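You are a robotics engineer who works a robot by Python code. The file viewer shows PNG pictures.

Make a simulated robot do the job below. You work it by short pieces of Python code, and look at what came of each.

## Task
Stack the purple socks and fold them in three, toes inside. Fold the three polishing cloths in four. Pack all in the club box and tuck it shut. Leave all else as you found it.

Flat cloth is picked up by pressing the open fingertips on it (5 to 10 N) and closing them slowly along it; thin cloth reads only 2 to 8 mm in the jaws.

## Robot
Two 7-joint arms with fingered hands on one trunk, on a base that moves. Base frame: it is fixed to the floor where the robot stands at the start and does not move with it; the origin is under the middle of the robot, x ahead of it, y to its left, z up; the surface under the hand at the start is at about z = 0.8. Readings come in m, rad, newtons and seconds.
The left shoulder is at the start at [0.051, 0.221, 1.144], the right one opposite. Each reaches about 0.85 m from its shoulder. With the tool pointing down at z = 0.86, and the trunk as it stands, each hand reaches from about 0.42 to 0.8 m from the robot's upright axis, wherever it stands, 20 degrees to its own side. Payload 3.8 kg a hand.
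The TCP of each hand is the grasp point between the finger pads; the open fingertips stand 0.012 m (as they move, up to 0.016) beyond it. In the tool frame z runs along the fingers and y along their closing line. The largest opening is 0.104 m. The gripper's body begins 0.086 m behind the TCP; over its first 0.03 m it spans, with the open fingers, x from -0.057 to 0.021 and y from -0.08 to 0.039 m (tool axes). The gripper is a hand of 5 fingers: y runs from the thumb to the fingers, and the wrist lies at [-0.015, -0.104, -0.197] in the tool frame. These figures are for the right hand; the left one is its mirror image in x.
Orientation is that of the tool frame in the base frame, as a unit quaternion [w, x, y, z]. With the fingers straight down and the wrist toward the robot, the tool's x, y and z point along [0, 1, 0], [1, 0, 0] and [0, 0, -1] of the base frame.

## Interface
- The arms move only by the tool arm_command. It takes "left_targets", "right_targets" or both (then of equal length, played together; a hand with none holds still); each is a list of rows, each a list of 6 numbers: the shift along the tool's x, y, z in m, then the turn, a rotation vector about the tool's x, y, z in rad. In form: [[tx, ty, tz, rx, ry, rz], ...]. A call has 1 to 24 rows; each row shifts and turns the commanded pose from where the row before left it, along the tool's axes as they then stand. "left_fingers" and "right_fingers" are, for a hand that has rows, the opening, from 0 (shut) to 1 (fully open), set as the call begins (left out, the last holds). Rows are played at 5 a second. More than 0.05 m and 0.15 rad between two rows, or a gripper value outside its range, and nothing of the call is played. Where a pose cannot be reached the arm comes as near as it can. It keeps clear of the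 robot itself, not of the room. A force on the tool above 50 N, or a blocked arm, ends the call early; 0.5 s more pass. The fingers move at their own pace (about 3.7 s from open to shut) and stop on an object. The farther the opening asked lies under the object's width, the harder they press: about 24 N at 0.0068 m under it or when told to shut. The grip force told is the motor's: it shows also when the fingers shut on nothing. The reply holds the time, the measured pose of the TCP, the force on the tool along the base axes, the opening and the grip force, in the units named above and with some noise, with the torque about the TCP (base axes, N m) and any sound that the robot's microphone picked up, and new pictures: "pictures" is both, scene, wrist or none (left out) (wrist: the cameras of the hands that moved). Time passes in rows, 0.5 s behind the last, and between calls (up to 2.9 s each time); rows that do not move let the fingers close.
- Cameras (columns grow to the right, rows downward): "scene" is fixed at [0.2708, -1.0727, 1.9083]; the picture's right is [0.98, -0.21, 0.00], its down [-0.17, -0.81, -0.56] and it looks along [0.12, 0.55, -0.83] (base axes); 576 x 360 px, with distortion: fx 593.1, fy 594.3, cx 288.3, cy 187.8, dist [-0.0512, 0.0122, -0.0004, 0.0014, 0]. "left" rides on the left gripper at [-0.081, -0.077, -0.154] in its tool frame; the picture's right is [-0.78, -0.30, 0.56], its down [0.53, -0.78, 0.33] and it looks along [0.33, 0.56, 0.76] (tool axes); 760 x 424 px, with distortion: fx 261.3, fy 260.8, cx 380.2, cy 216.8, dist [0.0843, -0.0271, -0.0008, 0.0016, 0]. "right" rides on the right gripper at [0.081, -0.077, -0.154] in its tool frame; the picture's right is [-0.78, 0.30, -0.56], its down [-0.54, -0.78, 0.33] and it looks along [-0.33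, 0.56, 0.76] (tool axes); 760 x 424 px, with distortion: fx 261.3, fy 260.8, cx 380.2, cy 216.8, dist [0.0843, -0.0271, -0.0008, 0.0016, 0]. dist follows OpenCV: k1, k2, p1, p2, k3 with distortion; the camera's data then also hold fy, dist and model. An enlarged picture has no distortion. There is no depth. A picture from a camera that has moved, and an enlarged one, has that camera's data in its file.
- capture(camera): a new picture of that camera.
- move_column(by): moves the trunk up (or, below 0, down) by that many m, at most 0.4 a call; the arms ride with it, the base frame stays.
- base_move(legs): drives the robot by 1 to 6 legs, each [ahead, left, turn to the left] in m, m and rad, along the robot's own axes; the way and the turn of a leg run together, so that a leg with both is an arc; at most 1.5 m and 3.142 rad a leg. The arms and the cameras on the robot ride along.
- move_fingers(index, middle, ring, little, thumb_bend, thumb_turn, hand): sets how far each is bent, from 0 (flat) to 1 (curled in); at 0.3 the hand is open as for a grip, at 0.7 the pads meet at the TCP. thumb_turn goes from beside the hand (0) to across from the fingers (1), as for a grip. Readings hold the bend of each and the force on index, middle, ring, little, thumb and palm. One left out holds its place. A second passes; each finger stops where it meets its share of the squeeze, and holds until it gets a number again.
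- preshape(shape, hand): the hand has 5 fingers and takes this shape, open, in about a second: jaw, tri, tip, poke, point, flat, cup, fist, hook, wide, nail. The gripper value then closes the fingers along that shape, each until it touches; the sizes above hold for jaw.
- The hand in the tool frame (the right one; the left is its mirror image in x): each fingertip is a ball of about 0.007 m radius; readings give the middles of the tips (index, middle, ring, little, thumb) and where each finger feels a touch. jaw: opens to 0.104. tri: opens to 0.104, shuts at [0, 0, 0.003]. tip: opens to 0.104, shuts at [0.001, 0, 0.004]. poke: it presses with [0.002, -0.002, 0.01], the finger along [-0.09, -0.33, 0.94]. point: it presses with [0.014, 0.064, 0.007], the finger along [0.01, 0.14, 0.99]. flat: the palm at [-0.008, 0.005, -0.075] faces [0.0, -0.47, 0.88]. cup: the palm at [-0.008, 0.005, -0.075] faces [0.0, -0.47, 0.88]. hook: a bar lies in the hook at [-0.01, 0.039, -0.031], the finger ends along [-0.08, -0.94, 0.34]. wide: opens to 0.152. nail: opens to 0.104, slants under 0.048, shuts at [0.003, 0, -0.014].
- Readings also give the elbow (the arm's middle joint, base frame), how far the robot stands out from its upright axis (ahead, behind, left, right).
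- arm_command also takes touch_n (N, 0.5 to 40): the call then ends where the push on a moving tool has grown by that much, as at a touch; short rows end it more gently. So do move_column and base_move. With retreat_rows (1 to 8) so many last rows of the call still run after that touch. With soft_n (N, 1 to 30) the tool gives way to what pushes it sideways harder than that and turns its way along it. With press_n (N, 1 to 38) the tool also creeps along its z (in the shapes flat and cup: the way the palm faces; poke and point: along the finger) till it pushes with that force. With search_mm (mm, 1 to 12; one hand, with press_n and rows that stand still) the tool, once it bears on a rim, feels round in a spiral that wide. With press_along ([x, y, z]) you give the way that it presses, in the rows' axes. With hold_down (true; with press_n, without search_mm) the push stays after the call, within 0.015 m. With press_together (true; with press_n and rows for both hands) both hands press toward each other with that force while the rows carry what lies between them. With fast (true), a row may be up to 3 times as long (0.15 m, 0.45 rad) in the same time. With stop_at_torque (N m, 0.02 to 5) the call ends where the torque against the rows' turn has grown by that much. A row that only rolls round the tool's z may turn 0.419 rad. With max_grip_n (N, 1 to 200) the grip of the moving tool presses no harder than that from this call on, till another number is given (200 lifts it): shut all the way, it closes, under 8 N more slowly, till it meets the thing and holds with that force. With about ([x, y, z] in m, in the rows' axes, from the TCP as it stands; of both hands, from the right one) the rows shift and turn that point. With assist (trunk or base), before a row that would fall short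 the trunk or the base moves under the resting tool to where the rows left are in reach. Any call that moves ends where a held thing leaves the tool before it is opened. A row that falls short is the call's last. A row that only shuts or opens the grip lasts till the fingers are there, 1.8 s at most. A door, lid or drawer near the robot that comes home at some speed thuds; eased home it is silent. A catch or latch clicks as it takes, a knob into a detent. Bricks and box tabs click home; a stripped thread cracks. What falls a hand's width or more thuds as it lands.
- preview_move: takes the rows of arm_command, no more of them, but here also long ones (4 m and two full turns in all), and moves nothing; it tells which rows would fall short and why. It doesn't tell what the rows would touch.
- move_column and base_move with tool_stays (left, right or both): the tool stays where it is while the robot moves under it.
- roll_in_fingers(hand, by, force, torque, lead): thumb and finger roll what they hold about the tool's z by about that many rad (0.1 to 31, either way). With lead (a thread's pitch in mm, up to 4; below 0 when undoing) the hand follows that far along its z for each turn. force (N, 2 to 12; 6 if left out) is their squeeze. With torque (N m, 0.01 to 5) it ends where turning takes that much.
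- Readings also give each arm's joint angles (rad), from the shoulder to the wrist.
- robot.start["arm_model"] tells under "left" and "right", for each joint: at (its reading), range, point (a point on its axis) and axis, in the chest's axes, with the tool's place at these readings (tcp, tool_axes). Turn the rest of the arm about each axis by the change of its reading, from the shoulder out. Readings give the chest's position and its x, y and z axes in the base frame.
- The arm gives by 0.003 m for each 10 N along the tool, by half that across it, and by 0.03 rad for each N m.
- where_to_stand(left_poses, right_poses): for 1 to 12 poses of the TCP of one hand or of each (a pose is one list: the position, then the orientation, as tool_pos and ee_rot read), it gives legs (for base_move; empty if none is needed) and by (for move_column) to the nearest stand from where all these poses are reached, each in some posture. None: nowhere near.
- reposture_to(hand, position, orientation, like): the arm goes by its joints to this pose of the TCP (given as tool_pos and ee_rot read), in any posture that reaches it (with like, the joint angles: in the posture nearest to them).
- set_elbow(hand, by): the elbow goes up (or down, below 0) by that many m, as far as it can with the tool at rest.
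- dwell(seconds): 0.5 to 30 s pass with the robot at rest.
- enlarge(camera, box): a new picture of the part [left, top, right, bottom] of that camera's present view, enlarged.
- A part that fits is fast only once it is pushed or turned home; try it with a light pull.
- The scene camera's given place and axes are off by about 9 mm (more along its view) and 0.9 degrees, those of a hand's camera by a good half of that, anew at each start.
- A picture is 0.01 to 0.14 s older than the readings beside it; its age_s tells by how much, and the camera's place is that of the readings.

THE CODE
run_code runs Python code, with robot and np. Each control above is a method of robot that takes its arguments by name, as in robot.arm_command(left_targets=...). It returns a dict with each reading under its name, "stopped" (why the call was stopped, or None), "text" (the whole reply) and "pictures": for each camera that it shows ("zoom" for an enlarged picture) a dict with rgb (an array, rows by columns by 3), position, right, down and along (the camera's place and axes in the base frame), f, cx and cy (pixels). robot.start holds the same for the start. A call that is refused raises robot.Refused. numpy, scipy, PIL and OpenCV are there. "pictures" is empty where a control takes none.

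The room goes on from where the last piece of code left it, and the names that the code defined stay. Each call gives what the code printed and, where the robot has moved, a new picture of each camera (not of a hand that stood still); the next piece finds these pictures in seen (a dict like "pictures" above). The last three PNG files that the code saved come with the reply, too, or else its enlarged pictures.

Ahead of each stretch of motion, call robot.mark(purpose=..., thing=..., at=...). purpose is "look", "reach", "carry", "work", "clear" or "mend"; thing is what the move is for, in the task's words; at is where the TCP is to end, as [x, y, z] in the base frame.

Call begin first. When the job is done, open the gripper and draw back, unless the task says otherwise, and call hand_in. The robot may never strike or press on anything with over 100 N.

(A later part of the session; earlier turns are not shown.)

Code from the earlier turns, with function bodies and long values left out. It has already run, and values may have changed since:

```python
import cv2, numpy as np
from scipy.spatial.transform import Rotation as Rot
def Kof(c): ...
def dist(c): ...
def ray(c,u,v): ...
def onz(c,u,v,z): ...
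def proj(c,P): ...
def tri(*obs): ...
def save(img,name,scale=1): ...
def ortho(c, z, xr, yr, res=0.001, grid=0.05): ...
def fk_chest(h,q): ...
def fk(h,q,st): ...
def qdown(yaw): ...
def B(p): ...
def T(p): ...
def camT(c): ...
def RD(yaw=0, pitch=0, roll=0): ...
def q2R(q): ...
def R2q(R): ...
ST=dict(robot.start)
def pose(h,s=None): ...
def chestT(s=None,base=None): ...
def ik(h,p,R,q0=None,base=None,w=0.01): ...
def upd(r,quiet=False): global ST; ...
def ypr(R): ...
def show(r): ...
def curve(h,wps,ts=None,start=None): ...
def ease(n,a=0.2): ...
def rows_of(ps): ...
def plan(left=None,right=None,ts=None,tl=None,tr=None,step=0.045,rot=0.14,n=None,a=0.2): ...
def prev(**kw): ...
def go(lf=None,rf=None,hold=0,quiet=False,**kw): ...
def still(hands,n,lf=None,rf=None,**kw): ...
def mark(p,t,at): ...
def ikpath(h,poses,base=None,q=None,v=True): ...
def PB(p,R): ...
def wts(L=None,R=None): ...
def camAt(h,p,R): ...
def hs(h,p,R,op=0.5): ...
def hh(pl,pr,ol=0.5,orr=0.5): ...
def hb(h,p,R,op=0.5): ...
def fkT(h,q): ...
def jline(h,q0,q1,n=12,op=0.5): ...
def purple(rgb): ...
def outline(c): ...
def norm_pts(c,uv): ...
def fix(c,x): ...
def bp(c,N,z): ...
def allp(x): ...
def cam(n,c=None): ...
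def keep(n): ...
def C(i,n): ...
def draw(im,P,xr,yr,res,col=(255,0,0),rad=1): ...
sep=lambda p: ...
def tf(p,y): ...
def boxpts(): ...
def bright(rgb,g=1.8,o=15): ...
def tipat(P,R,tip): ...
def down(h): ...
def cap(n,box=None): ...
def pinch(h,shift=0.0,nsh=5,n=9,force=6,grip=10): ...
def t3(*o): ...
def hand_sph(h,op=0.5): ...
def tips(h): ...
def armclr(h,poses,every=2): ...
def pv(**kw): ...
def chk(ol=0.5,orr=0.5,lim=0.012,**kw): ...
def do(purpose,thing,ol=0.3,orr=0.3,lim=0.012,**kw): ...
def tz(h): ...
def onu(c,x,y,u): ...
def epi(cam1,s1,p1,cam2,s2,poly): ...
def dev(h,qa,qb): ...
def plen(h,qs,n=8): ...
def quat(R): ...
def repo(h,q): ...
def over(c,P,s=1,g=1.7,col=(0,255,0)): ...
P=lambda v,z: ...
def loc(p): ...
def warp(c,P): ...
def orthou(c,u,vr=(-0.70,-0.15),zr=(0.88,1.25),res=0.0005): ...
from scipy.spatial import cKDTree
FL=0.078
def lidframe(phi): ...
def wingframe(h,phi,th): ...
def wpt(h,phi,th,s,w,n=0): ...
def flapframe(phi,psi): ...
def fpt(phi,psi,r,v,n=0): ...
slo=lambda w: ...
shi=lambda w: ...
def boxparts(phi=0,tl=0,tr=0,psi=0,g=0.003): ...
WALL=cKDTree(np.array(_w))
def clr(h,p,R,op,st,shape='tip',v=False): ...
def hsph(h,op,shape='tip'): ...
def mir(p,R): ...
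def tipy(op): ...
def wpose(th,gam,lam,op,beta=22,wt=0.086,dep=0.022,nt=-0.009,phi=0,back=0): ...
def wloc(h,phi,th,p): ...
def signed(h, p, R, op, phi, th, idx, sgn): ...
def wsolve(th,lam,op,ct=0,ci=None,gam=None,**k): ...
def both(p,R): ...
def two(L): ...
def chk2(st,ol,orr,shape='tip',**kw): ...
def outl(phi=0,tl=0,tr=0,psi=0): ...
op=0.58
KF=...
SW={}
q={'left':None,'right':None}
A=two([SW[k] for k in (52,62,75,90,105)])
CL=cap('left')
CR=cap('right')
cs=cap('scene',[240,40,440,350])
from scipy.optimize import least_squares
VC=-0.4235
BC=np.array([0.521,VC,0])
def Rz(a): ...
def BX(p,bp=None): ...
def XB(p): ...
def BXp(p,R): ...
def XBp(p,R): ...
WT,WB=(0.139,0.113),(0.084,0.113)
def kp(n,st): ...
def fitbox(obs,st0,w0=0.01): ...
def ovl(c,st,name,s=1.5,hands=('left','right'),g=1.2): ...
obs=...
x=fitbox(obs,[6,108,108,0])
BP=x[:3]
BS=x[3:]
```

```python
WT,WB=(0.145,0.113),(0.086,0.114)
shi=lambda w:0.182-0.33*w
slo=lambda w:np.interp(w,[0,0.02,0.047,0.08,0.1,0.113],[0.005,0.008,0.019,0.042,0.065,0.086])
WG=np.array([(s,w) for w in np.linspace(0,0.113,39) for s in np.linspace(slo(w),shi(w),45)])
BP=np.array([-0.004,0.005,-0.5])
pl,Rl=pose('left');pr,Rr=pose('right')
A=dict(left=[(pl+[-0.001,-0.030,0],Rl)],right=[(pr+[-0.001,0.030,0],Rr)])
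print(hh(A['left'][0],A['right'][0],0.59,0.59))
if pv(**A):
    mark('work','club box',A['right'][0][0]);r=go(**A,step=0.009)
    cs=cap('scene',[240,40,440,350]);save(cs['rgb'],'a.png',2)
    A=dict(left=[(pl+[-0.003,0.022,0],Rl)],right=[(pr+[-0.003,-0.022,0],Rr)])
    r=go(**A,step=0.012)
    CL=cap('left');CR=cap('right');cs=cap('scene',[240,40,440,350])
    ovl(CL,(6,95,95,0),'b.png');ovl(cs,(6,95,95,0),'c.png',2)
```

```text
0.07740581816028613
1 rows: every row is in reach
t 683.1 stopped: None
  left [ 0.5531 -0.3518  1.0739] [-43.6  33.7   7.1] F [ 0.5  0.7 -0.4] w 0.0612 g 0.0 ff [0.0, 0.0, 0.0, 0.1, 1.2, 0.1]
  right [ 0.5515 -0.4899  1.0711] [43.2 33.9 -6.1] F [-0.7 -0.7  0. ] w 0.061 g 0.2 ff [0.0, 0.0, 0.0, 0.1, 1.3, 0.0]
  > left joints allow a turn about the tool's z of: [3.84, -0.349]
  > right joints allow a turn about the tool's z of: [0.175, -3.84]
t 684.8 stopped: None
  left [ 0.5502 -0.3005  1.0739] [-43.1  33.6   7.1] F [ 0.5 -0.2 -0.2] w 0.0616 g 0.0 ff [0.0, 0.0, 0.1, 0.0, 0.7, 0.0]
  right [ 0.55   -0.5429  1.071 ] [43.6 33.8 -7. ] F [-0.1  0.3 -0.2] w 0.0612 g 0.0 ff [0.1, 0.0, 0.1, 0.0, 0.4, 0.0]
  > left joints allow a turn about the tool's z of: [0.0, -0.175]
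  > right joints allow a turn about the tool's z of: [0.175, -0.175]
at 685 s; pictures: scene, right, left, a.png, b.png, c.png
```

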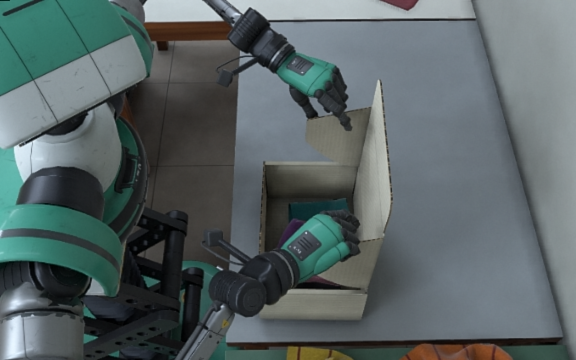

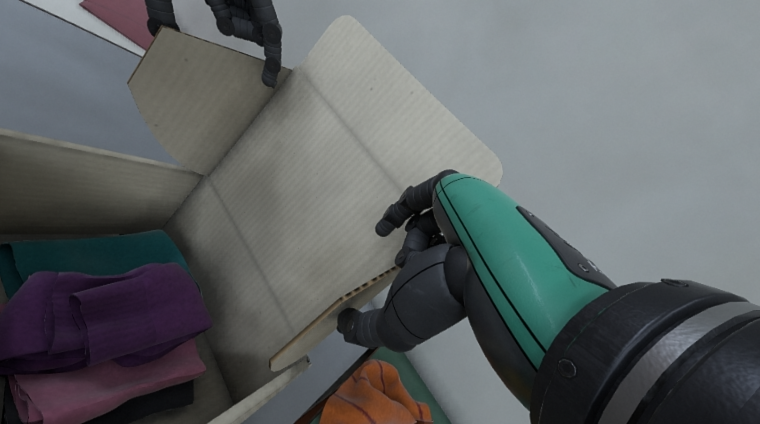

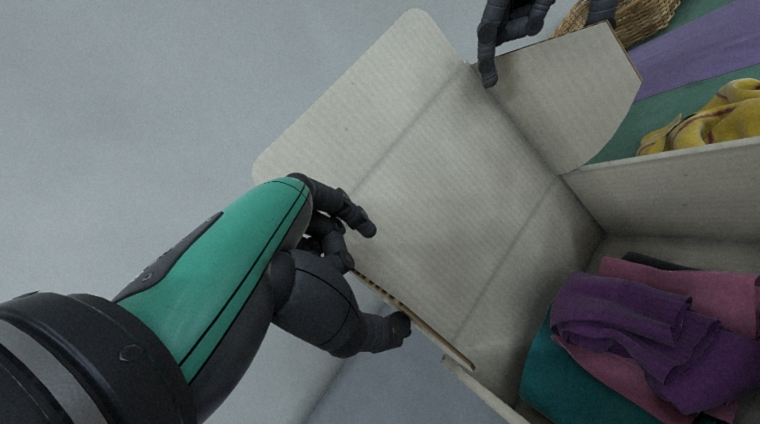

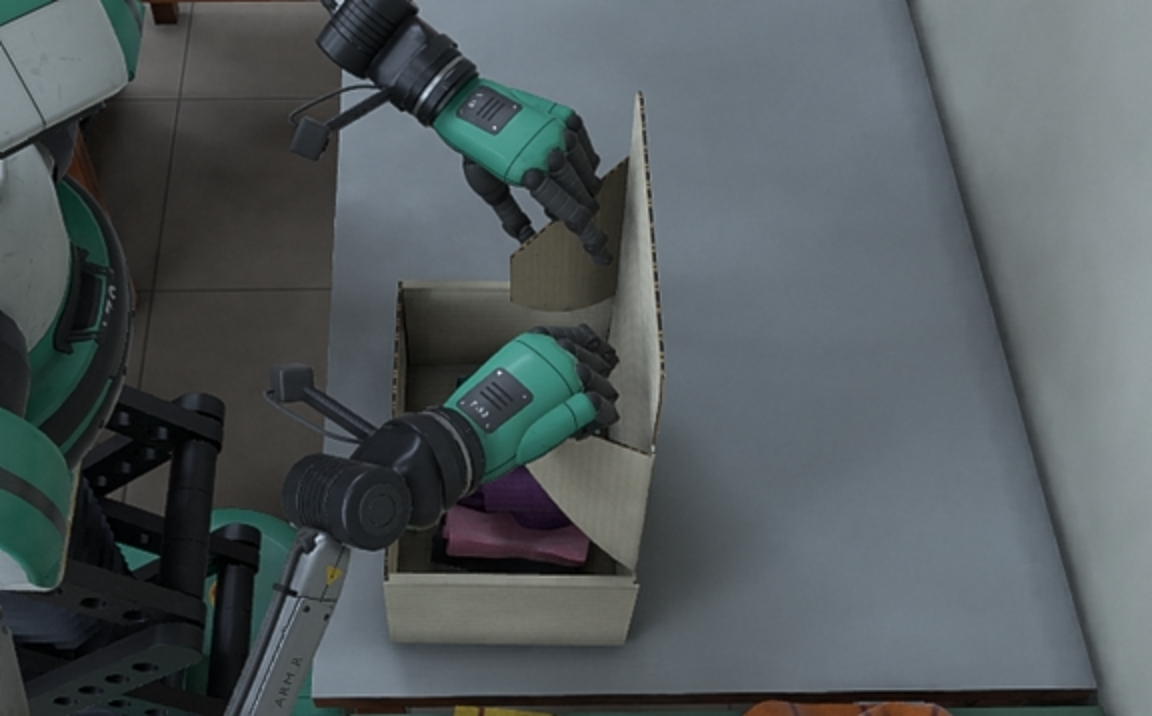

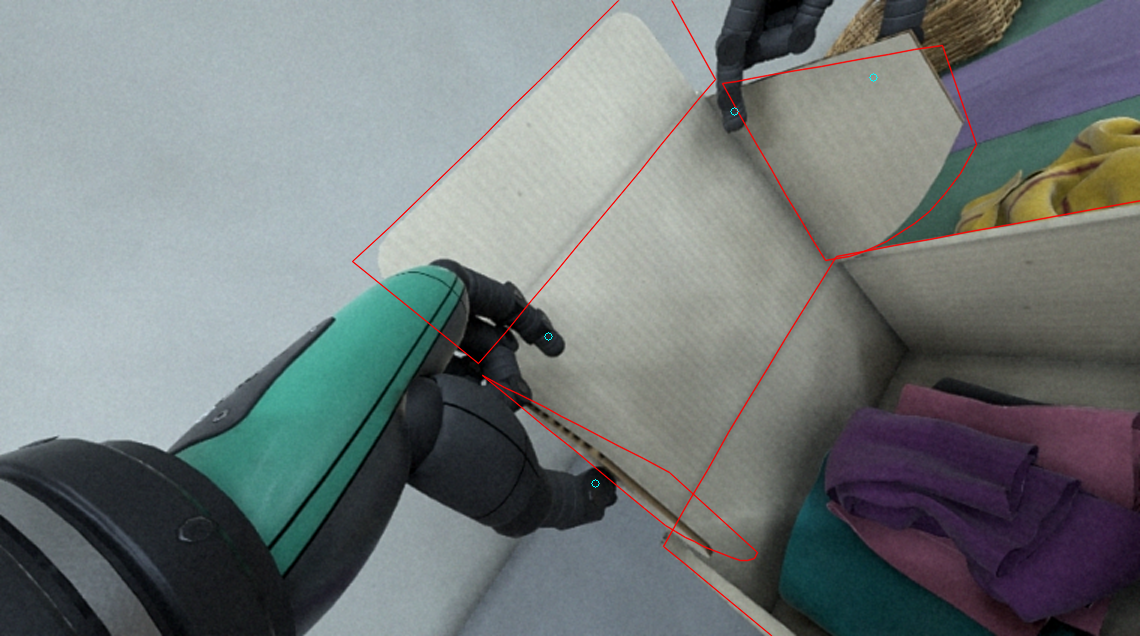

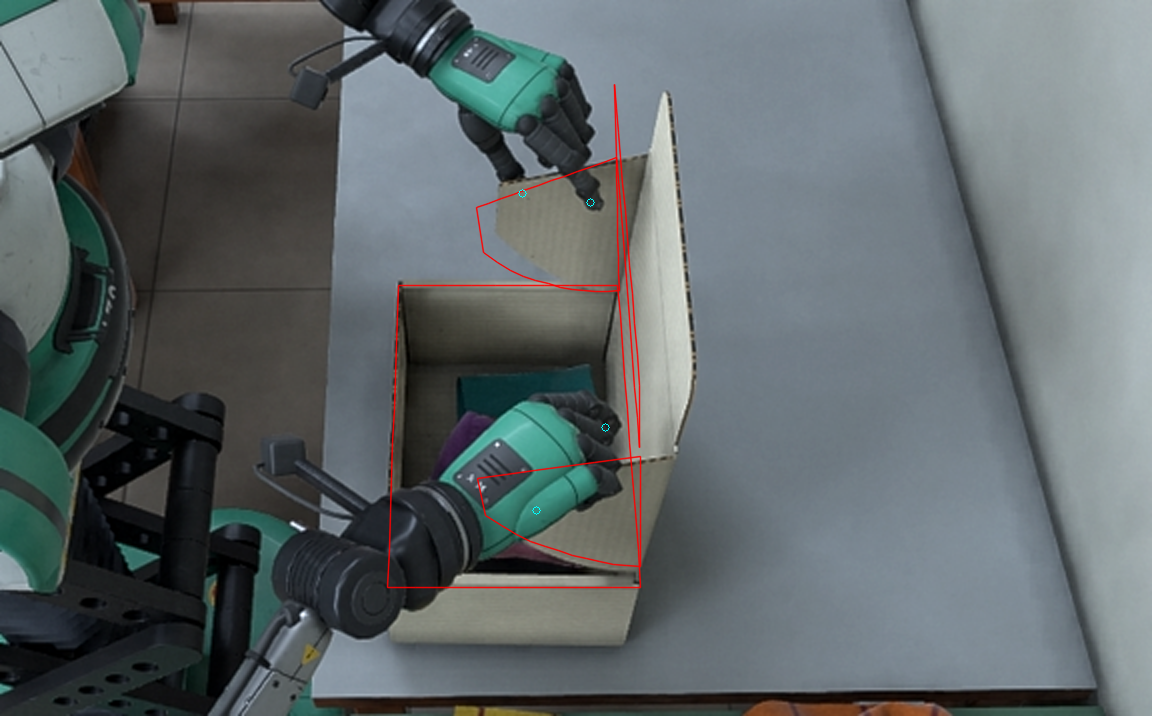

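```python
obs=[('LF',cs,2,400,283),('RR',cs,2,638,582),('lt',cs,2,498,187),('lb',cs,2,496,230),('fl',cs,2,668,92),('cr',cs,2,675,452),
('rt',CL,1.5,911,34),('rb',CL,1.5,963,124),('lb',CL,1.5,712,552),('lt',CR,1,161,27),('lb',CR,1,128,83),('rb',CR,1,271,368),('rt',CR,1,343,297)]
x=fitbox(obs,[0,88,88,0]);BS=x[3:]
print([wloc(h,BS[0],BS[1 if h=='left' else 2],XB(tips(h)[1])) for h in('left','right')])
def ppose(phi,th,s,w,rho,pit,yw,op=0.04,n=0):
    o,es,ew,en=wingframe('right',phi,th);r_,p_,y_=np.radians([rho,pit,yw])
    z=-es*np.cos(r_)-ew*np.sin(r_);t=-ew*np.cos(r_)+es*np.sin(r_)
    y=en*np.cos(y_)+t*np.sin(y_)
    y,z=y*np.cos(p_)-z*np.sin(p_),z*np.cos(p_)+y*np.sin(p_)
    R=np.stack([np.cross(y,z),y,z],1)
    return wpt('right',phi,th,s,w,n)-R@np.array([0,0,0.0035]),R
FS=cKDTree(np.vstack([boxparts(43,92,92,ps)['flap'] for ps in range(0,112,3)]));WR=cKDTree(boxparts(43,92,92,0)['wr'])
S=hsph('right',0.06)
for rho in(0,15,30,45):
  for pit,yw in((15,0),(25,0),(20,15),(25,15),(30,0),(15,25),(30,15)):
    p,R=ppose(43,92,0.132,0.097,rho,pit,yw);Aa=S[:,:3]@R.T+p
    d=FS.query(Aa)[0]-S[:,3]-0.002;d2=WR.query(Aa)[0]-S[:,3]-0.002;d3=WALL.query(Aa)[0]-S[:,3]-0.002
    print(rho,pit,yw,ypr(R),'flap %.3f (%d) curl-wing %.3f wall %.3f'%(d.min(),d.argmin(),d2[7:25].min(),d3.min()),'wrist',(p+R@[-0.015,-0.104,-0.197]).round(2))
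# wooden leg seen earlier behind the robot
p_,R_=np.array([0.4679,-0.0818,0.9251]),RD(-110.2,0.1,-0.1);pl,Rl=pose('left');M=R_@Rl.T
c_=dict(CL);c_['position']=p_+M@(np.array(CL['position'])-pl)
for k in('right','down','along'): c_[k]=M@np.array(CL[k])
print('leg foot',onz(c_,660,42,0.0),'floor pts',onz(c_,755,5,0),onz(c_,755,200,0),onz(c_,620,5,0),onz(c_,380,5,0))
print([ (k,ST[k]) for k in ST if 'stand' in k or 'out' in k])
```

```text
BP [-0.0031  0.006  -0.8216] phi,tl,tr,psi [ 0.3 89.2 90.  -8.4] res mm [('LF', 0.8), ('RR', 2.0), ('lt', 2.9), ('lb', 2.9), ('fl', 2.1), ('cr', 5.3), ('rt', 3.2), ('rb', 2.9), ('lb', 2.5), ('lt', 2.3), ('lb', 3.0), ('rb', 3.9), ('rt', 3.3)]
[array([ 0.129,  0.089, -0.007]), array([ 0.127,  0.086, -0.013])]
0 15 0 [ 98.9  12.3 -44.2] flap -0.011 (23) curl-wing 0.005 wall 0.022 wrist [ 0.35 -0.7   1.08]
0 25 0 [106.3  19.3 -46.2] flap -0.000 (23) curl-wing 0.005 wall 0.021 wrist [ 0.37 -0.73  1.06]
0 20 15 [ 92.1  25.9 -46.5] flap 0.004 (16) curl-wing 0.006 wall 0.019 wrist [ 0.33 -0.72  1.04]
0 25 15 [ 96.2  29.3 -48.4] flap 0.008 (16) curl-wing 0.007 wall 0.019 wrist [ 0.34 -0.73  1.03]
0 30 0 [110.2  22.7 -47.6] flap 0.004 (16) curl-wing 0.006 wall 0.020 wrist [ 0.38 -0.74  1.05]
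0 15 25 [ 80.5  29.2 -44.1] flap 0.004 (17) curl-wing 0.005 wall 0.019 wrist [ 0.3  -0.69  1.04]
0 30 15 [100.7  32.6 -50.7] flap 0.012 (16) curl-wing 0.008 wall 0.018 wrist [ 0.34 -0.74  1.01]
15 15 0 [101.4   9.2 -59.2] flap -0.006 (23) curl-wing 0.010 wall 0.022 wrist [ 0.32 -0.7   1.05]
15 25 0 [110.2  14.2 -61. ] flap 0.003 (23) curl-wing 0.010 wall 0.021 wrist [ 0.34 -0.73  1.03]
15 20 15 [ 98.7  24.1 -62.9] flap 0.009 (16) curl-wing 0.010 wall 0.020 wrist [ 0.31 -0.71  1.  ]
15 25 15 [103.7  26.3 -65.1] flap 0.013 (16) curl-wing 0.011 wall 0.019 wrist [ 0.32 -0.73  0.99]
15 30 0 [114.8  16.6 -62.2] flap 0.007 (22) curl-wing 0.010 wall 0.021 wrist [ 0.36 -0.74  1.02]
15 15 25 [ 88.7  30.3 -61.4] flap 0.010 (16) curl-wing 0.010 wall 0.019 wrist [ 0.29 -0.69  0.99]
15 30 15 [108.8  28.4 -67.4] flap 0.016 (16) curl-wing 0.012 wall 0.019 wrist [ 0.33 -0.74  0.98]
30 15 0 [102.9   5.7 -73.9] flap 0.006 (22) curl-wing 0.012 wall 0.023 wrist [ 0.3  -0.7   1.01]
30 25 0 [112.6   8.4 -75.1] flap 0.011 (22) curl-wing 0.012 wall 0.022 wrist [ 0.33 -0.73  1.  ]
30 20 15 [104.4  20.7 -78.7] flap 0.018 (22) curl-wing 0.012 wall 0.020 wrist [ 0.3  -0.71  0.96]
30 25 15 [109.7  21.6 -80.7] flap 0.021 (16) curl-wing 0.012 wall 0.020 wrist [ 0.31 -0.73  0.96]
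30 30 0 [117.5   9.6 -75.8] flap 0.015 (22) curl-wing 0.012 wall 0.022 wrist [ 0.34 -0.74  1.  ]
30 15 25 [ 97.   29.1 -78.6] flap 0.019 (16) curl-wing 0.012 wall 0.019 wrist [ 0.28 -0.69  0.95]
30 30 15 [115.   22.4 -82.7] flap 0.024 (16) curl-wing 0.013 wall 0.020 wrist [ 0.33 -0.74  0.95]
45 15 0 [103.5   1.8 -88.4] flap 0.021 (22) curl-wing 0.011 wall 0.019 wrist [ 0.29 -0.7   0.97]
45 25 0 [113.5   2.1 -88.7] flap 0.025 (22) curl-wing 0.011 wall 0.019 wrist [ 0.32 -0.73  0.97]
45 20 15 [108.8  16.1 -93.8] flap 0.025 (0) curl-wing 0.011 wall 0.017 wrist [ 0.3  -0.71  0.92]
45 25 15 [114.   15.7 -95.2] flap 0.026 (0) curl-wing 0.011 wall 0.018 wrist [ 0.31 -0.72  0.92]
45 30 0 [118.5   2.2 -88.9] flap 0.027 (22) curl-wing 0.012 wall 0.020 wrist [ 0.33 -0.74  0.97]
45 15 25 [104.3  26.  -95.2] flap 0.024 (0) curl-wing 0.011 wall 0.010 wrist [ 0.29 -0.69  0.9 ]
45 30 15 [119.2  15.2 -96.6] flap 0.026 (0) curl-wing 0.012 wall 0.018 wrist [ 0.33 -0.74  0.92]
leg foot [-0.5495 -0.405   0.    ] floor pts [-0.7244 -0.252   0.    ] [-0.1412  0.0622  0.    ] [-0.6862 -0.6236  0.    ] [-0.62  -2.286  0.   ]
[('stands out', [0.5, 0.38, 0.58, 0.58]), ("right joints allow a turn about the tool's z of", [0.175, -0.175]), ("left joints allow a turn about the tool's z of", [0.0, -0.175]), ('right hand out of reach, approached as far as the arm can', 'row 4 (row 4: joint 1, 2 at its end (1 is at the shoulder); short by 0.01 m and 0.017 rad)')]
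at 685 s; pictures: none, as the robot has not moved
```

```python
BP=x[:3].copy()
print(chestT())
mark('work','club box',pose('right')[0])
r=upd(robot.base_move(legs=[[-0.125,0,0]],tool_stays='both'))
print(r['text'][:1500]); print(chestT()); print(ST['left_joint angles'],ST['right_joint angles'])
CL=cap('left');CR=cap('right');cs=cap('scene',[240,40,440,350])
ovl(CL,BS,'a.png');ovl(CR,BS,'b.png');ovl(cs,BS,'c.png',2)
```

```text
(array([[ 0.9933, -0.0061,  0.1153],
       [ 0.0061,  1.    ,  0.0007],
       [-0.1153,  0.    ,  0.9933]]), array([ 0.0969, -0.4227,  1.1756]))
t 688.0 stopped: None
  left [ 0.55   -0.3006  1.0739] [-43.2  33.6   7. ] F [ 0.5  0.  -0.2] w 0.0632 g 0.0 ff [0.0, 0.1, 0.1, 0.0, 0.8, 0.0]
  right [ 0.5506 -0.5435  1.0713] [43.2 33.6 -6.9] F [-0.8  0.1 -0.7] w 0.0604 g 0.0 ff [0.0, 0.1, 0.1, 0.1, 0.7, 0.0]
time_s: 688.0
left_tool_pos: [0.4797, -0.4034, 1.0739]
left_ee_rot: [0.257, 0.905, 0.307, 0.143]
left_force: [0.5, -0.1, -0.2]
left_moment: [0.04, 0.04, -0.05]
left_grip_width: 0.0632
left_grasp_force: 0.0
left_shape: tip
left_bend: [0.46, 0.93, 0.95, 0.96, 0.45, 1.0]
left_finger forces: [0.0, 0.1, 0.1, 0.0, 0.8, 0.0]
left_fingertips: [[0.0003, 0.0389, 0.0041], [0.0097, -0.0043, -0.0465], [0.0248, -0.0075, -0.0559], [0.0359, -0.0081, -0.062], [-0.0018, -0.0395, 0.0028]]
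left_touch: [-, -, -, -, [-0.0068, -0.0348, 0.0053]]
left_joint angles: [1.105, 1.026, -0.86, 1.979, 1.115, -0.642, 0.155]
left_elbow: [0.166, 0.004, 1.093]
right_tool_pos: [0.4323, -0.6416, 1.0713]
right_ee_rot: [0.191, 0.48, 0.827, 0.224]
right_force: [-0.8, 0.3, -0.7]
right_moment: [0.01, -0.08, -0.14]
right_grip_width: 0.0604
right_grasp_force: 0.0
right_shape: tip
right_bend: [0.46, 0.93, 0.95, 0.96, 0.47, 0.99]
right_finger forces: [0.0, 0.1, 0.1, 0.1, 0.7, 0.0]
right_fingertips: [[-0.0008, 0.0375, 0.004], [-0.0082, -0.0031, -0.0464], [-0.0253, -0.0083, -0.056], [-0.0359, -0.0083, -0.0623], [0.0024, -0.038, 0.0032]]
right_touch: [-, -, -, -, [0.0081, -0.0337, 0.0052]]
right_joint angles: [1.026, 1.005, -0.773, 1.988, 1.098, -0.675, 0.136]
right_elbow: [-0.0119, -0.8941, 1.0811]
trunk travel left (down, up): [-0.247, 0.209]
robot x, y, heading: [-0.1143, -0.4128, -0.195]
stands out: [0.62, 0.37, 0.54, 0.54]
chest position: [-0.1105, -0.4097, 1.1749]
chest axes: [[0.9748, -0.1905, -0.1164], [0.1918, 0.9814
(array([[ 0.9932, -0.006 ,  0.1164],
       [ 0.006 ,  0.9999,  0.0007],
       [-0.1164,  0.    ,  0.9932]]), array([-0.0273, -0.4235,  1.1749]))
[1.105, 1.026, -0.86, 1.979, 1.115, -0.642, 0.155] [1.026, 1.005, -0.773, 1.988, 1.098, -0.675, 0.136]
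at 688 s; pictures: scene, a.png, b.png, c.png
```

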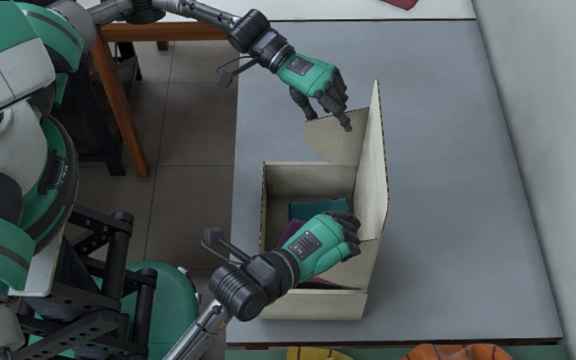

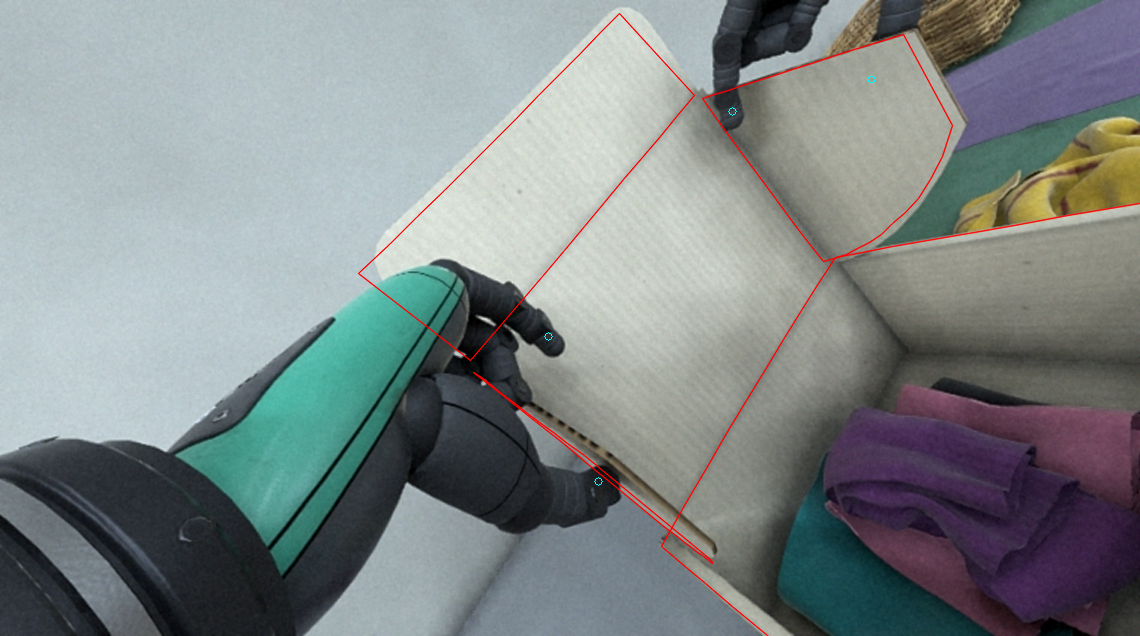

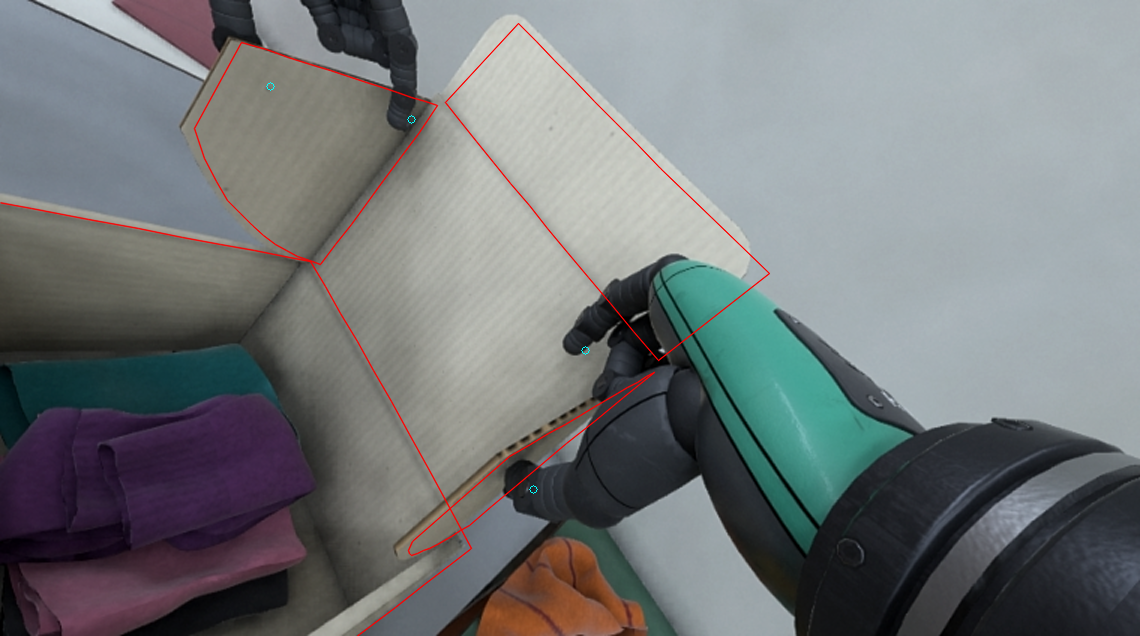

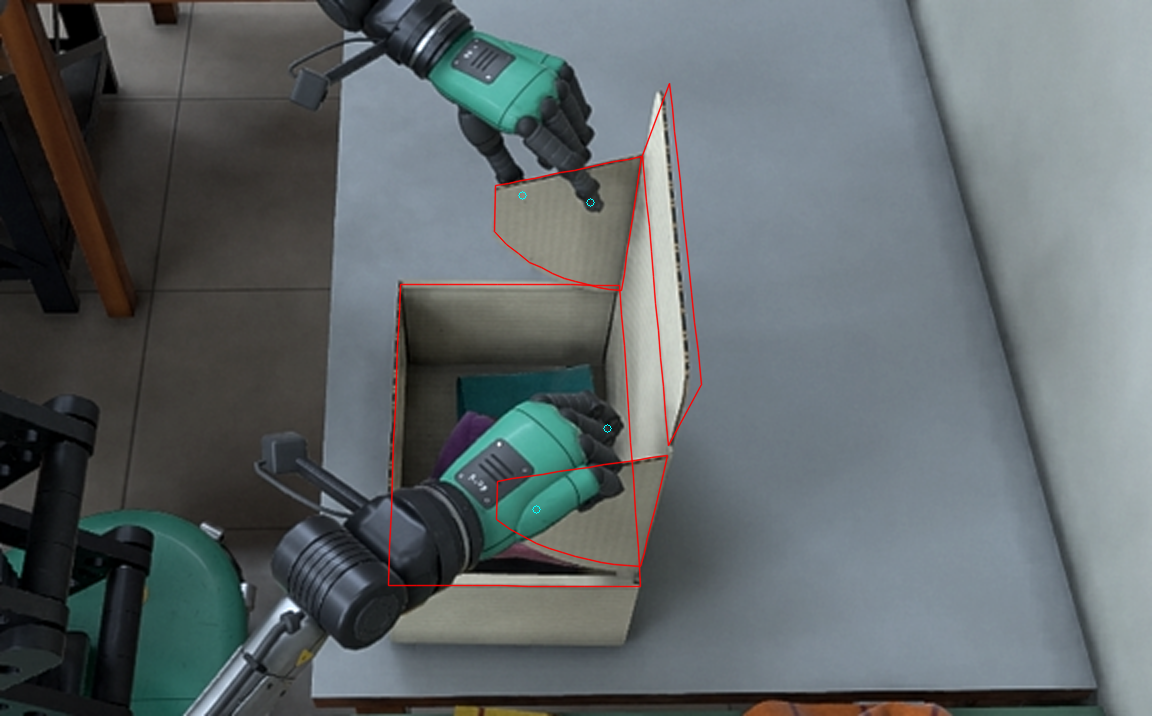

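```python
OFF={'left':np.array([-0.001,-0.002,0.003]),'right':np.array([-0.001,-0.004,0.0])}
def hand(h,p,R):
    if h=='left': p,R=mir(p,R)
    p,R=BXp(p,R);return p+OFF[h],R
def two(L): return {h:[hand(h,p,R) for p,R in L] for h in('left','right')}
def inbox(h,p,R): return XBp(p-OFF[h],R)
from scipy.spatial.transform import Slerp
TH_=96;PIN=dict(s=0.132,w=0.094,rho=10,pit=22,yw=14)
pe,Re=ppose(0,TH_,**PIN)
A={}
for h in('left','right'):
    p0,R0=pose(h);p1,R1=hand(h,pe,Re);t0=tips(h)[1]
    t1=p1+R1@np.array([0,-0.0098,0.003]);sl=Slerp([0,1],Rot.from_matrix([R0,R1]));A[h]=[]
    for f in np.linspace(0.2,1,5):
        o_=0.59+(0.16-0.59)*min(f*1.15,1);R=sl(f).as_matrix();p=t0+(t1-t0)*f-R@np.array([0,-tipy(o_),0.003]);A[h].append((p,R))
        S=hsph(h,o_);pb,Rb_=inbox(h,p,R);Aa=S[:,:3]@Rb_.T+pb;d=cKDTree(boxparts(0,90+6*f,90+6*f,0)['w'+h[0]]).query(Aa)[0]-S[:,3]-0.002
        print(h,p.round(3),ypr(R),'curl %.3f idx %.3f thumb %.3f'%(d[7:25].min(),d[:7].min(),d[37:44].min()))
    ikpath(h,A[h][1::3])
pv(**A)
for ph in (15,30,43):
    for h in('left','right'): ikpath(h,[hand(h,*ppose(ph,TH_,**PIN))])
```

```text
left [ 0.542 -0.302  1.07 ] [-49.9  31.8   8.2] curl 0.012 idx 0.025 thumb -0.002
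left [ 0.536 -0.302  1.067] [-56.4  30.    9.2] curl 0.011 idx 0.023 thumb -0.002
left [ 0.531 -0.302  1.064] [-62.7  28.1   9.9] curl 0.010 idx 0.018 thumb -0.002
left [ 0.526 -0.3    1.062] [-68.9  26.1  10.4] curl 0.009 idx 0.011 thumb -0.001
left [ 0.524 -0.301  1.061] [-75.   24.1  10.6] curl 0.009 idx 0.009 thumb -0.001
left [ 0.5359 -0.3024  1.067 ] [-56.4  30.    9.2] err 0.0000 0.000 [ 1.08  1.   -0.8   1.9   1.5  -0.72 -0.31] elb [0.17 0.03 1.09] wr [ 0.42 -0.15  1.19]
left [ 0.5235 -0.3011  1.0614] [-75.   24.1  10.6] err 0.0000 0.000 [ 1.11  0.89 -0.74  1.71  1.81 -1.03 -0.78] elb [0.19 0.01 1.08] wr [ 0.46 -0.14  1.2 ]
right [ 0.542 -0.54   1.067] [49.6 31.8 -8.2] curl 0.011 idx 0.025 thumb -0.001
right [ 0.535 -0.54   1.064] [55.7 30.  -9.2] curl 0.010 idx 0.022 thumb -0.001
right [ 0.529 -0.54   1.062] [61.7 28.1 -9.9] curl 0.010 idx 0.017 thumb -0.001
right [ 0.524 -0.541  1.059] [ 67.6  26.1 -10.4] curl 0.009 idx 0.011 thumb -0.001
right [ 0.52  -0.54   1.058] [ 73.4  24.1 -10.6] curl 0.009 idx 0.009 thumb -0.001
right [ 0.5355 -0.5398  1.0645] [55.7 30.  -9.2] err 0.0000 0.000 [ 1.02  0.99 -0.74  1.92  1.44 -0.74 -0.27] elb [ 0.17 -0.88  1.08] wr [ 0.42 -0.69  1.18]
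right [ 0.5201 -0.54    1.0584] [ 73.4  24.1 -10.6] err 0.0000 0.000 [ 1.06  0.9  -0.68  1.77  1.74 -1.01 -0.71] elb [ 0.19 -0.86  1.07] wr [ 0.45 -0.7   1.2 ]
5 rows: every row is in reach
left [ 0.4904 -0.2957  1.0301] [-82.1  27.3  26.9] err 0.0000 0.000 [ 0.78  1.06 -0.58  1.99  1.76 -0.74 -0.97] elb [0.13 0.04 1.06] wr [ 0.39 -0.13  1.14]
right [ 0.4869 -0.5444  1.0271] [ 80.4  27.3 -26.9] err 0.0000 0.000 [ 0.73  1.07 -0.56  2.04  1.68 -0.71 -0.89] elb [ 0.12 -0.89  1.06] wr [ 0.38 -0.71  1.14]
left [ 0.4673 -0.2954  0.9938] [-90.1  28.5  43.8] err 0.0001 0.001 [ 0.32  1.04 -0.32  2.14  1.72 -0.54 -1.31] elb [0.07 0.04 1.02] wr [ 0.34 -0.13  1.08]
right [ 0.4638 -0.5441  0.9908] [ 88.4  28.5 -43.8] err 0.0001 0.001 [ 0.33  1.12 -0.38  2.19  1.66 -0.42 -1.22] elb [ 0.07 -0.9   1.04] wr [ 0.33 -0.71  1.08]
left [ 0.4554 -0.2952  0.9584] [-97.1  27.9  58.6] err 0.0000 0.000 [ 0.84  1.35 -1.18  2.14  0.55  0.22 -0.25] elb [0.08 0.08 1.11] wr [ 0.31 -0.13  1.01]
right [ 0.4519 -0.5439  0.9554] [ 95.4  27.9 -58.6] err 0.0000 0.000 [ 0.61  1.33 -0.96  2.18  0.65  0.16 -0.39] elb [ 0.07 -0.92  1.1 ] wr [ 0.31 -0.7   1.01]
at 688 s; pictures: scene
```

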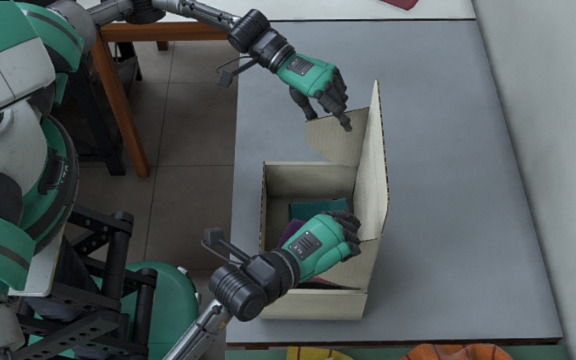

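```python
PIN=dict(s=0.132,w=0.094,rho=8,pit=24,yw=15)
pe,Re=ppose(0,TH_,**PIN)
A={}
for h in('left','right'):
    p0,R0=pose(h);p1,R1=hand(h,pe,Re);t0=tips(h)[1]
    t1=p1+R1@np.array([0,-0.0098,0.003]);sl=Slerp([0,1],Rot.from_matrix([R0,R1]));A[h]=[]
    for f in np.linspace(0.2,1,5):
        o_=0.59+(0.16-0.59)*min(f*1.15,1);R=sl(f).as_matrix();p=t0+(t1-t0)*f-R@np.array([0,-tipy(o_),0.003]);A[h].append((p,R))
def lidpath(h,phis,r0,r1):
    return [hand(h,*ppose(ph,TH_,**{**PIN,'rho':r0+(r1-r0)*ph/43})) for ph in phis]
for h,r1 in(('left',0),('right',-14)):
    ikpath(h,A[h][1::3]+lidpath(h,[8,16,24,32,38,43],8,r1))
    p,R=ppose(43,TH_,**{**PIN,'rho':r1});print(clr('right',p,R,0.06,(43,TH_,TH_,0)))
mark('reach','club box',A['right'][-1][0])
r=go(**A,n=9,lf=0.16,rf=0.16,ts=np.linspace(0.2,1,5))
for h in('left','right'): print(h,np.array(ST[h+'_fingertips'])[[0,4]],ST[h+'_joint angles'])
CL=cap('left');CR=cap('right');cs=cap('scene',[240,40,440,350])
ovl(CL,(0,96,96,0),'a.png');ovl(CR,(0,96,96,0),'b.png');ovl(cs,(0,96,96,0),'c.png',2)
```

```text
left [ 0.5361 -0.3021  1.0671] [-55.6  30.6   8.2] err 0.0000 0.000 [ 1.08  1.   -0.79  1.9   1.51 -0.71 -0.31] elb [0.16 0.03 1.09] wr [ 0.42 -0.15  1.18]
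left [ 0.5237 -0.3008  1.0615] [-73.4  25.8   8.6] err 0.0000 0.000 [ 1.09  0.89 -0.72  1.7   1.83 -1.02 -0.77] elb [0.19 0.01 1.08] wr [ 0.46 -0.13  1.19]
left [ 0.5045 -0.2958  1.0447] [-76.6  27.8  15.6] err 0.0000 0.000 [ 0.95  0.99 -0.67  1.85  1.84 -0.88 -0.86] elb [0.15 0.03 1.07] wr [ 0.42 -0.13  1.17]
left [ 0.4888 -0.2956  1.0279] [-80.1  29.3  22.8] err 0.0000 0.000 [ 0.8   1.07 -0.62  1.97  1.85 -0.73 -0.98] elb [0.13 0.05 1.07] wr [ 0.4  -0.13  1.14]
left [ 0.4757 -0.2954  1.0092] [-83.8  30.5  30.2] err 0.0000 0.000 [ 0.64  1.14 -0.57  2.05  1.88 -0.58 -1.14] elb [0.1  0.06 1.06] wr [ 0.37 -0.13  1.11]
left [ 0.4653 -0.2952  0.9888] [-87.8  31.2  37.7] err 0.0000 0.000 [ 0.45  1.15 -0.48  2.1   1.94 -0.47 -1.36] elb [0.08 0.06 1.05] wr [ 0.35 -0.12  1.08]
left [ 0.4594 -0.2951  0.9726] [-90.8  31.4  43.5] err 0.0000 0.000 [ 0.29  1.11 -0.39  2.12  1.99 -0.43 -1.56] elb [0.06 0.05 1.04] wr [ 0.34 -0.12  1.05]
left [ 0.4558 -0.2951  0.9588] [-93.4  31.4  48.2] err 0.0000 0.000 [ 0.17  1.04 -0.32  2.11  2.02 -0.43 -1.74] elb [0.05 0.05 1.02] wr [ 0.33 -0.12  1.03]
{'lid': (0.045, 23), 'wl': (0.222, 4), 'wr': (-0.001, 0), 'flap': (0.046, 23), 'wall': (0.021, 37)}
right [ 0.5356 -0.54    1.0646] [55.  30.6 -8.2] err 0.0000 0.000 [ 1.01  0.99 -0.73  1.92  1.45 -0.73 -0.27] elb [ 0.17 -0.88  1.08] wr [ 0.42 -0.69  1.18]
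right [ 0.5203 -0.5402  1.0585] [71.8 25.8 -8.6] err 0.0000 0.000 [ 1.03  0.9  -0.66  1.76  1.76 -1.   -0.71] elb [ 0.18 -0.86  1.07] wr [ 0.45 -0.71  1.19]
right [ 0.501  -0.5447  1.0417] [ 73.7  27.4 -12.7] err 0.0000 0.000 [ 0.91  0.99 -0.62  1.88  1.78 -0.89 -0.76] elb [ 0.16 -0.88  1.06] wr [ 0.42 -0.71  1.17]
right [ 0.4855 -0.5445  1.0251] [ 75.7  28.7 -16.9] err 0.0000 0.000 [ 0.79  1.05 -0.59  1.98  1.78 -0.78 -0.83] elb [ 0.13 -0.89  1.06] wr [ 0.4  -0.71  1.14]
right [ 0.4725 -0.5444  1.0064] [ 78.   30.  -21.2] err 0.0000 0.000 [ 0.66  1.11 -0.56  2.05  1.8  -0.66 -0.93] elb [ 0.11 -0.9   1.06] wr [ 0.38 -0.71  1.12]
right [ 0.4622 -0.5442  0.9861] [ 80.4  31.  -25.6] err 0.0000 0.000 [ 0.53  1.14 -0.52  2.09  1.83 -0.55 -1.07] elb [ 0.09 -0.9   1.06] wr [ 0.36 -0.71  1.09]
right [ 0.4563 -0.5442  0.9701] [ 82.4  31.7 -29. ] err 0.0000 0.000 [ 0.43  1.14 -0.49  2.11  1.87 -0.49 -1.19] elb [ 0.08 -0.9   1.05] wr [ 0.35 -0.71  1.07]
right [ 0.4528 -0.5441  0.9563] [ 84.   32.1 -31.8] err 0.0000 0.000 [ 0.34  1.13 -0.45  2.11  1.9  -0.46 -1.31] elb [ 0.07 -0.9   1.04] wr [ 0.34 -0.72  1.05]
{'lid': (0.032, 23), 'wl': (0.224, 4), 'wr': (-0.001, 37), 'flap': (0.031, 33), 'wall': (0.021, 37)}
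t 690.3 stopped: None
  left [ 0.523  -0.3003  1.062 ] [-73.6  26.    8.6] F [-0.   0.2  0.6] w 0.0072 g 3.3 ff [0.7, 0.0, 0.0, 0.1, 1.3, 0.0]
  right [ 0.5194 -0.5405  1.0591] [72.1 26.  -8.5] F [-0.   0.2 -0.2] w 0.0088 g 2.1 ff [0.1, 0.0, 0.0, 0.0, 0.8, 0.0]
  > left joints allow a turn about the tool's z of: [2.443, -3.316]
  > right joints allow a turn about the tool's z of: [3.316, -2.443]
left [[-0.0026  0.0004  0.0023]
 [ 0.0001 -0.0165  0.0016]] [1.145, 0.925, -0.798, 1.703, 1.888, -0.974, -0.794]
right [[ 0.0015  0.0021  0.0031]
 [-0.0006 -0.0153  0.0029]] [1.094, 0.941, -0.754, 1.758, 1.829, -0.951, -0.728]
at 690 s; pictures: scene, right, left, a.png, b.png, c.png
```

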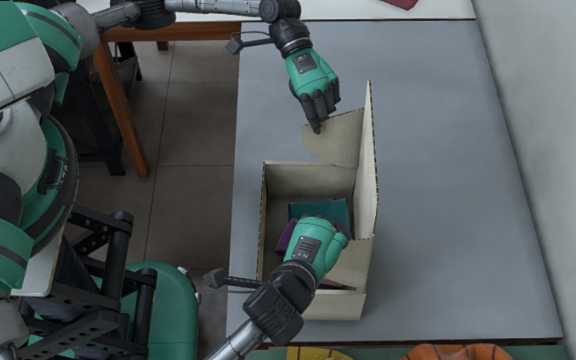

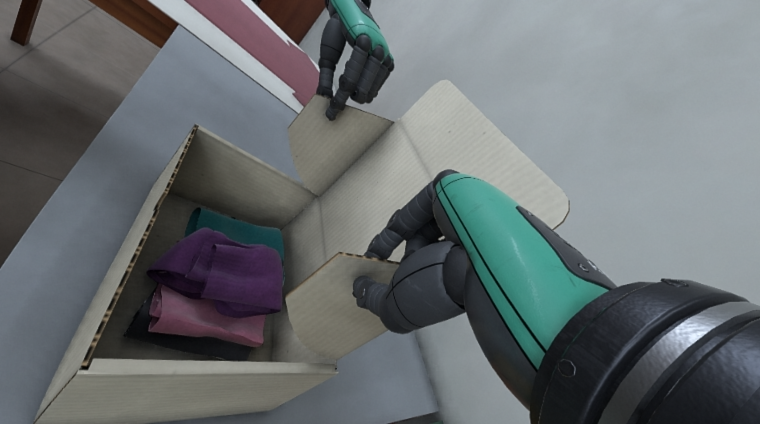

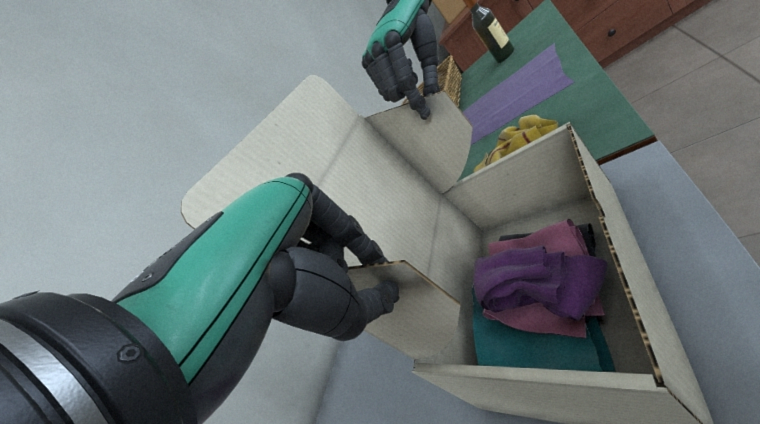

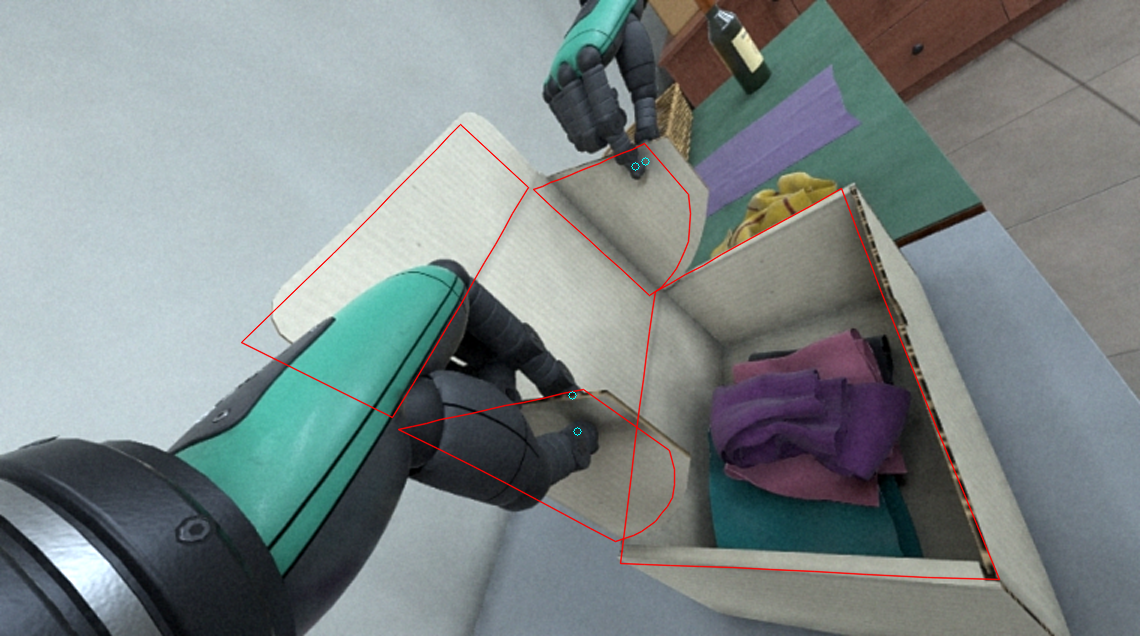

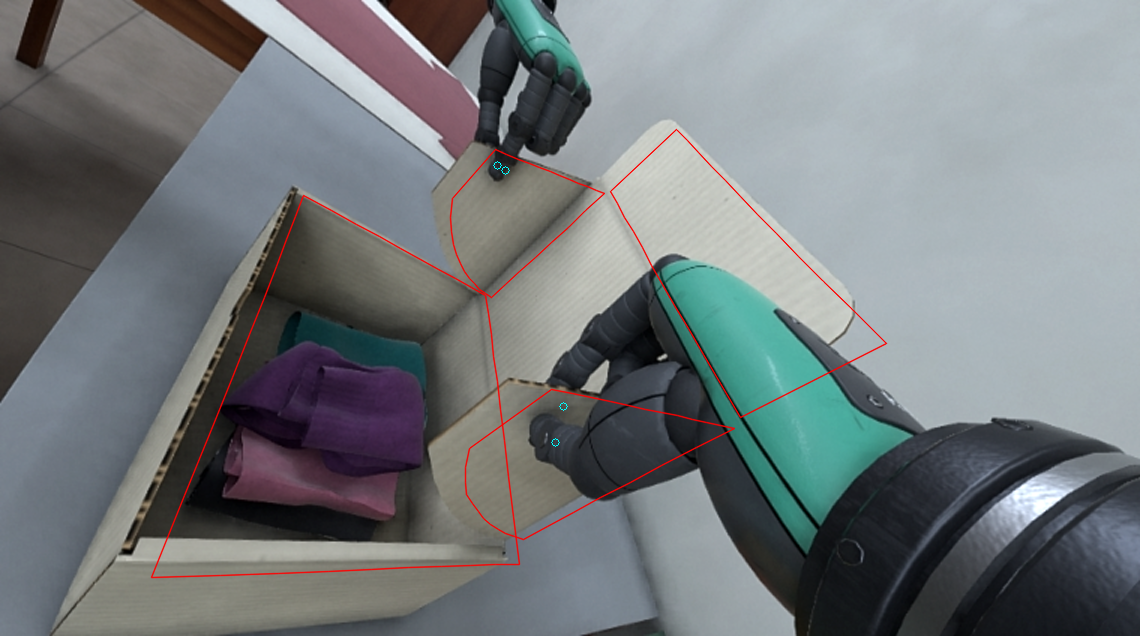

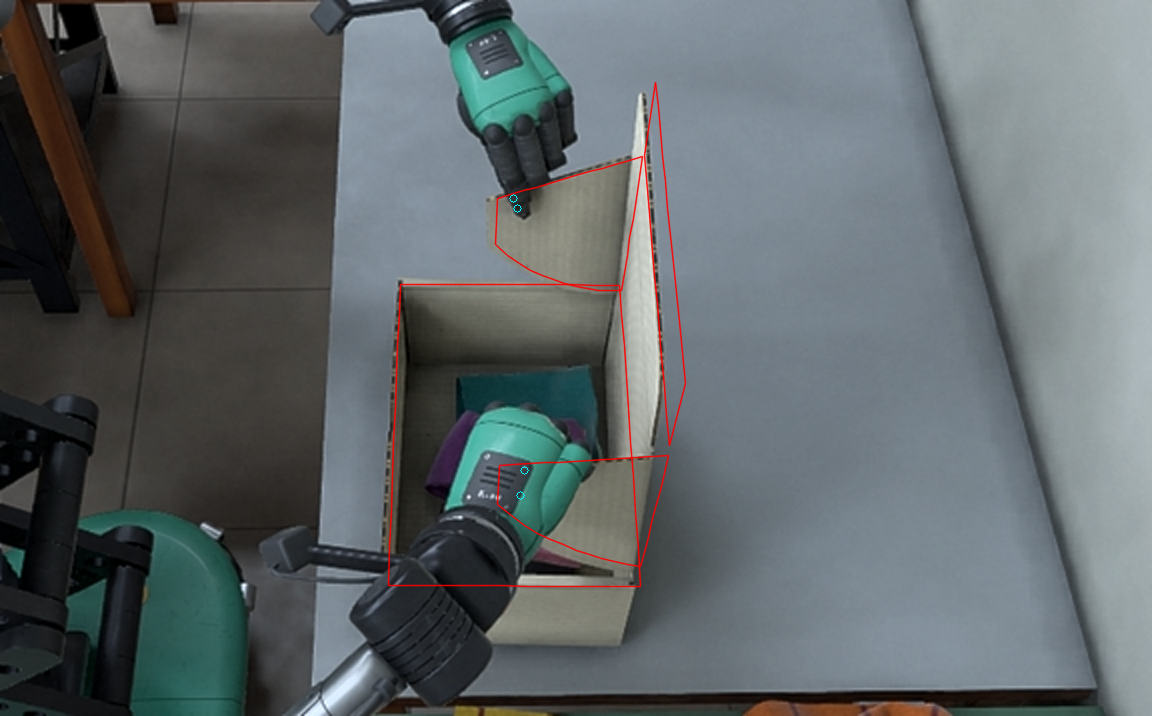

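```python
r=still(['left','right'],3,lf=0,rf=0,max_grip_n=7)
for h in('left','right'): print(h,np.array(ST[h+'_fingertips'])[[0,4]],ST[h+'_touch'])
CL=cap('left');CR=cap('right');cs=cap('scene',[240,40,440,350])
ovl(CL,(3,96,96,0),'a.png');ovl(CR,(3,96,96,0),'b.png');ovl(cs,(3,96,96,0),'c.png',2)
```

```text
t 691.3 stopped: None
  left [ 0.5229 -0.3009  1.0621] [-73.5  25.5   8.6] F [0.1 0.5 1.5] w 0.0 g 7.3 ff [8.4, 0.0, 0.0, 0.1, 10.3, 0.0]
  right [ 0.5195 -0.5404  1.0587] [72.  25.9 -8.5] F [-0.8  0.4 -0.6] w 0.0048 g 6.9 ff [4.2, 0.0, 0.0, 0.1, 5.0, 0.0]
  > left joints allow a turn about the tool's z of: [2.443, -3.316]
  > right joints allow a turn about the tool's z of: [3.316, -2.443]
left [[-0.0031 -0.0027  0.0016]
 [ 0.     -0.0177  0.0028]] [[-0.0027, -0.0017, -0.0129], None, None, None, [-0.0014, -0.0125, 0.0052]]
right [[ 0.0027  0.0012  0.0031]
 [ 0.     -0.0137  0.0024]] [[0.0026, 0.0029, -0.0134], None, None, None, [0.0025, -0.0095, 0.0036]]
at 691 s; pictures: scene, right, left, a.png, b.png, c.png
```

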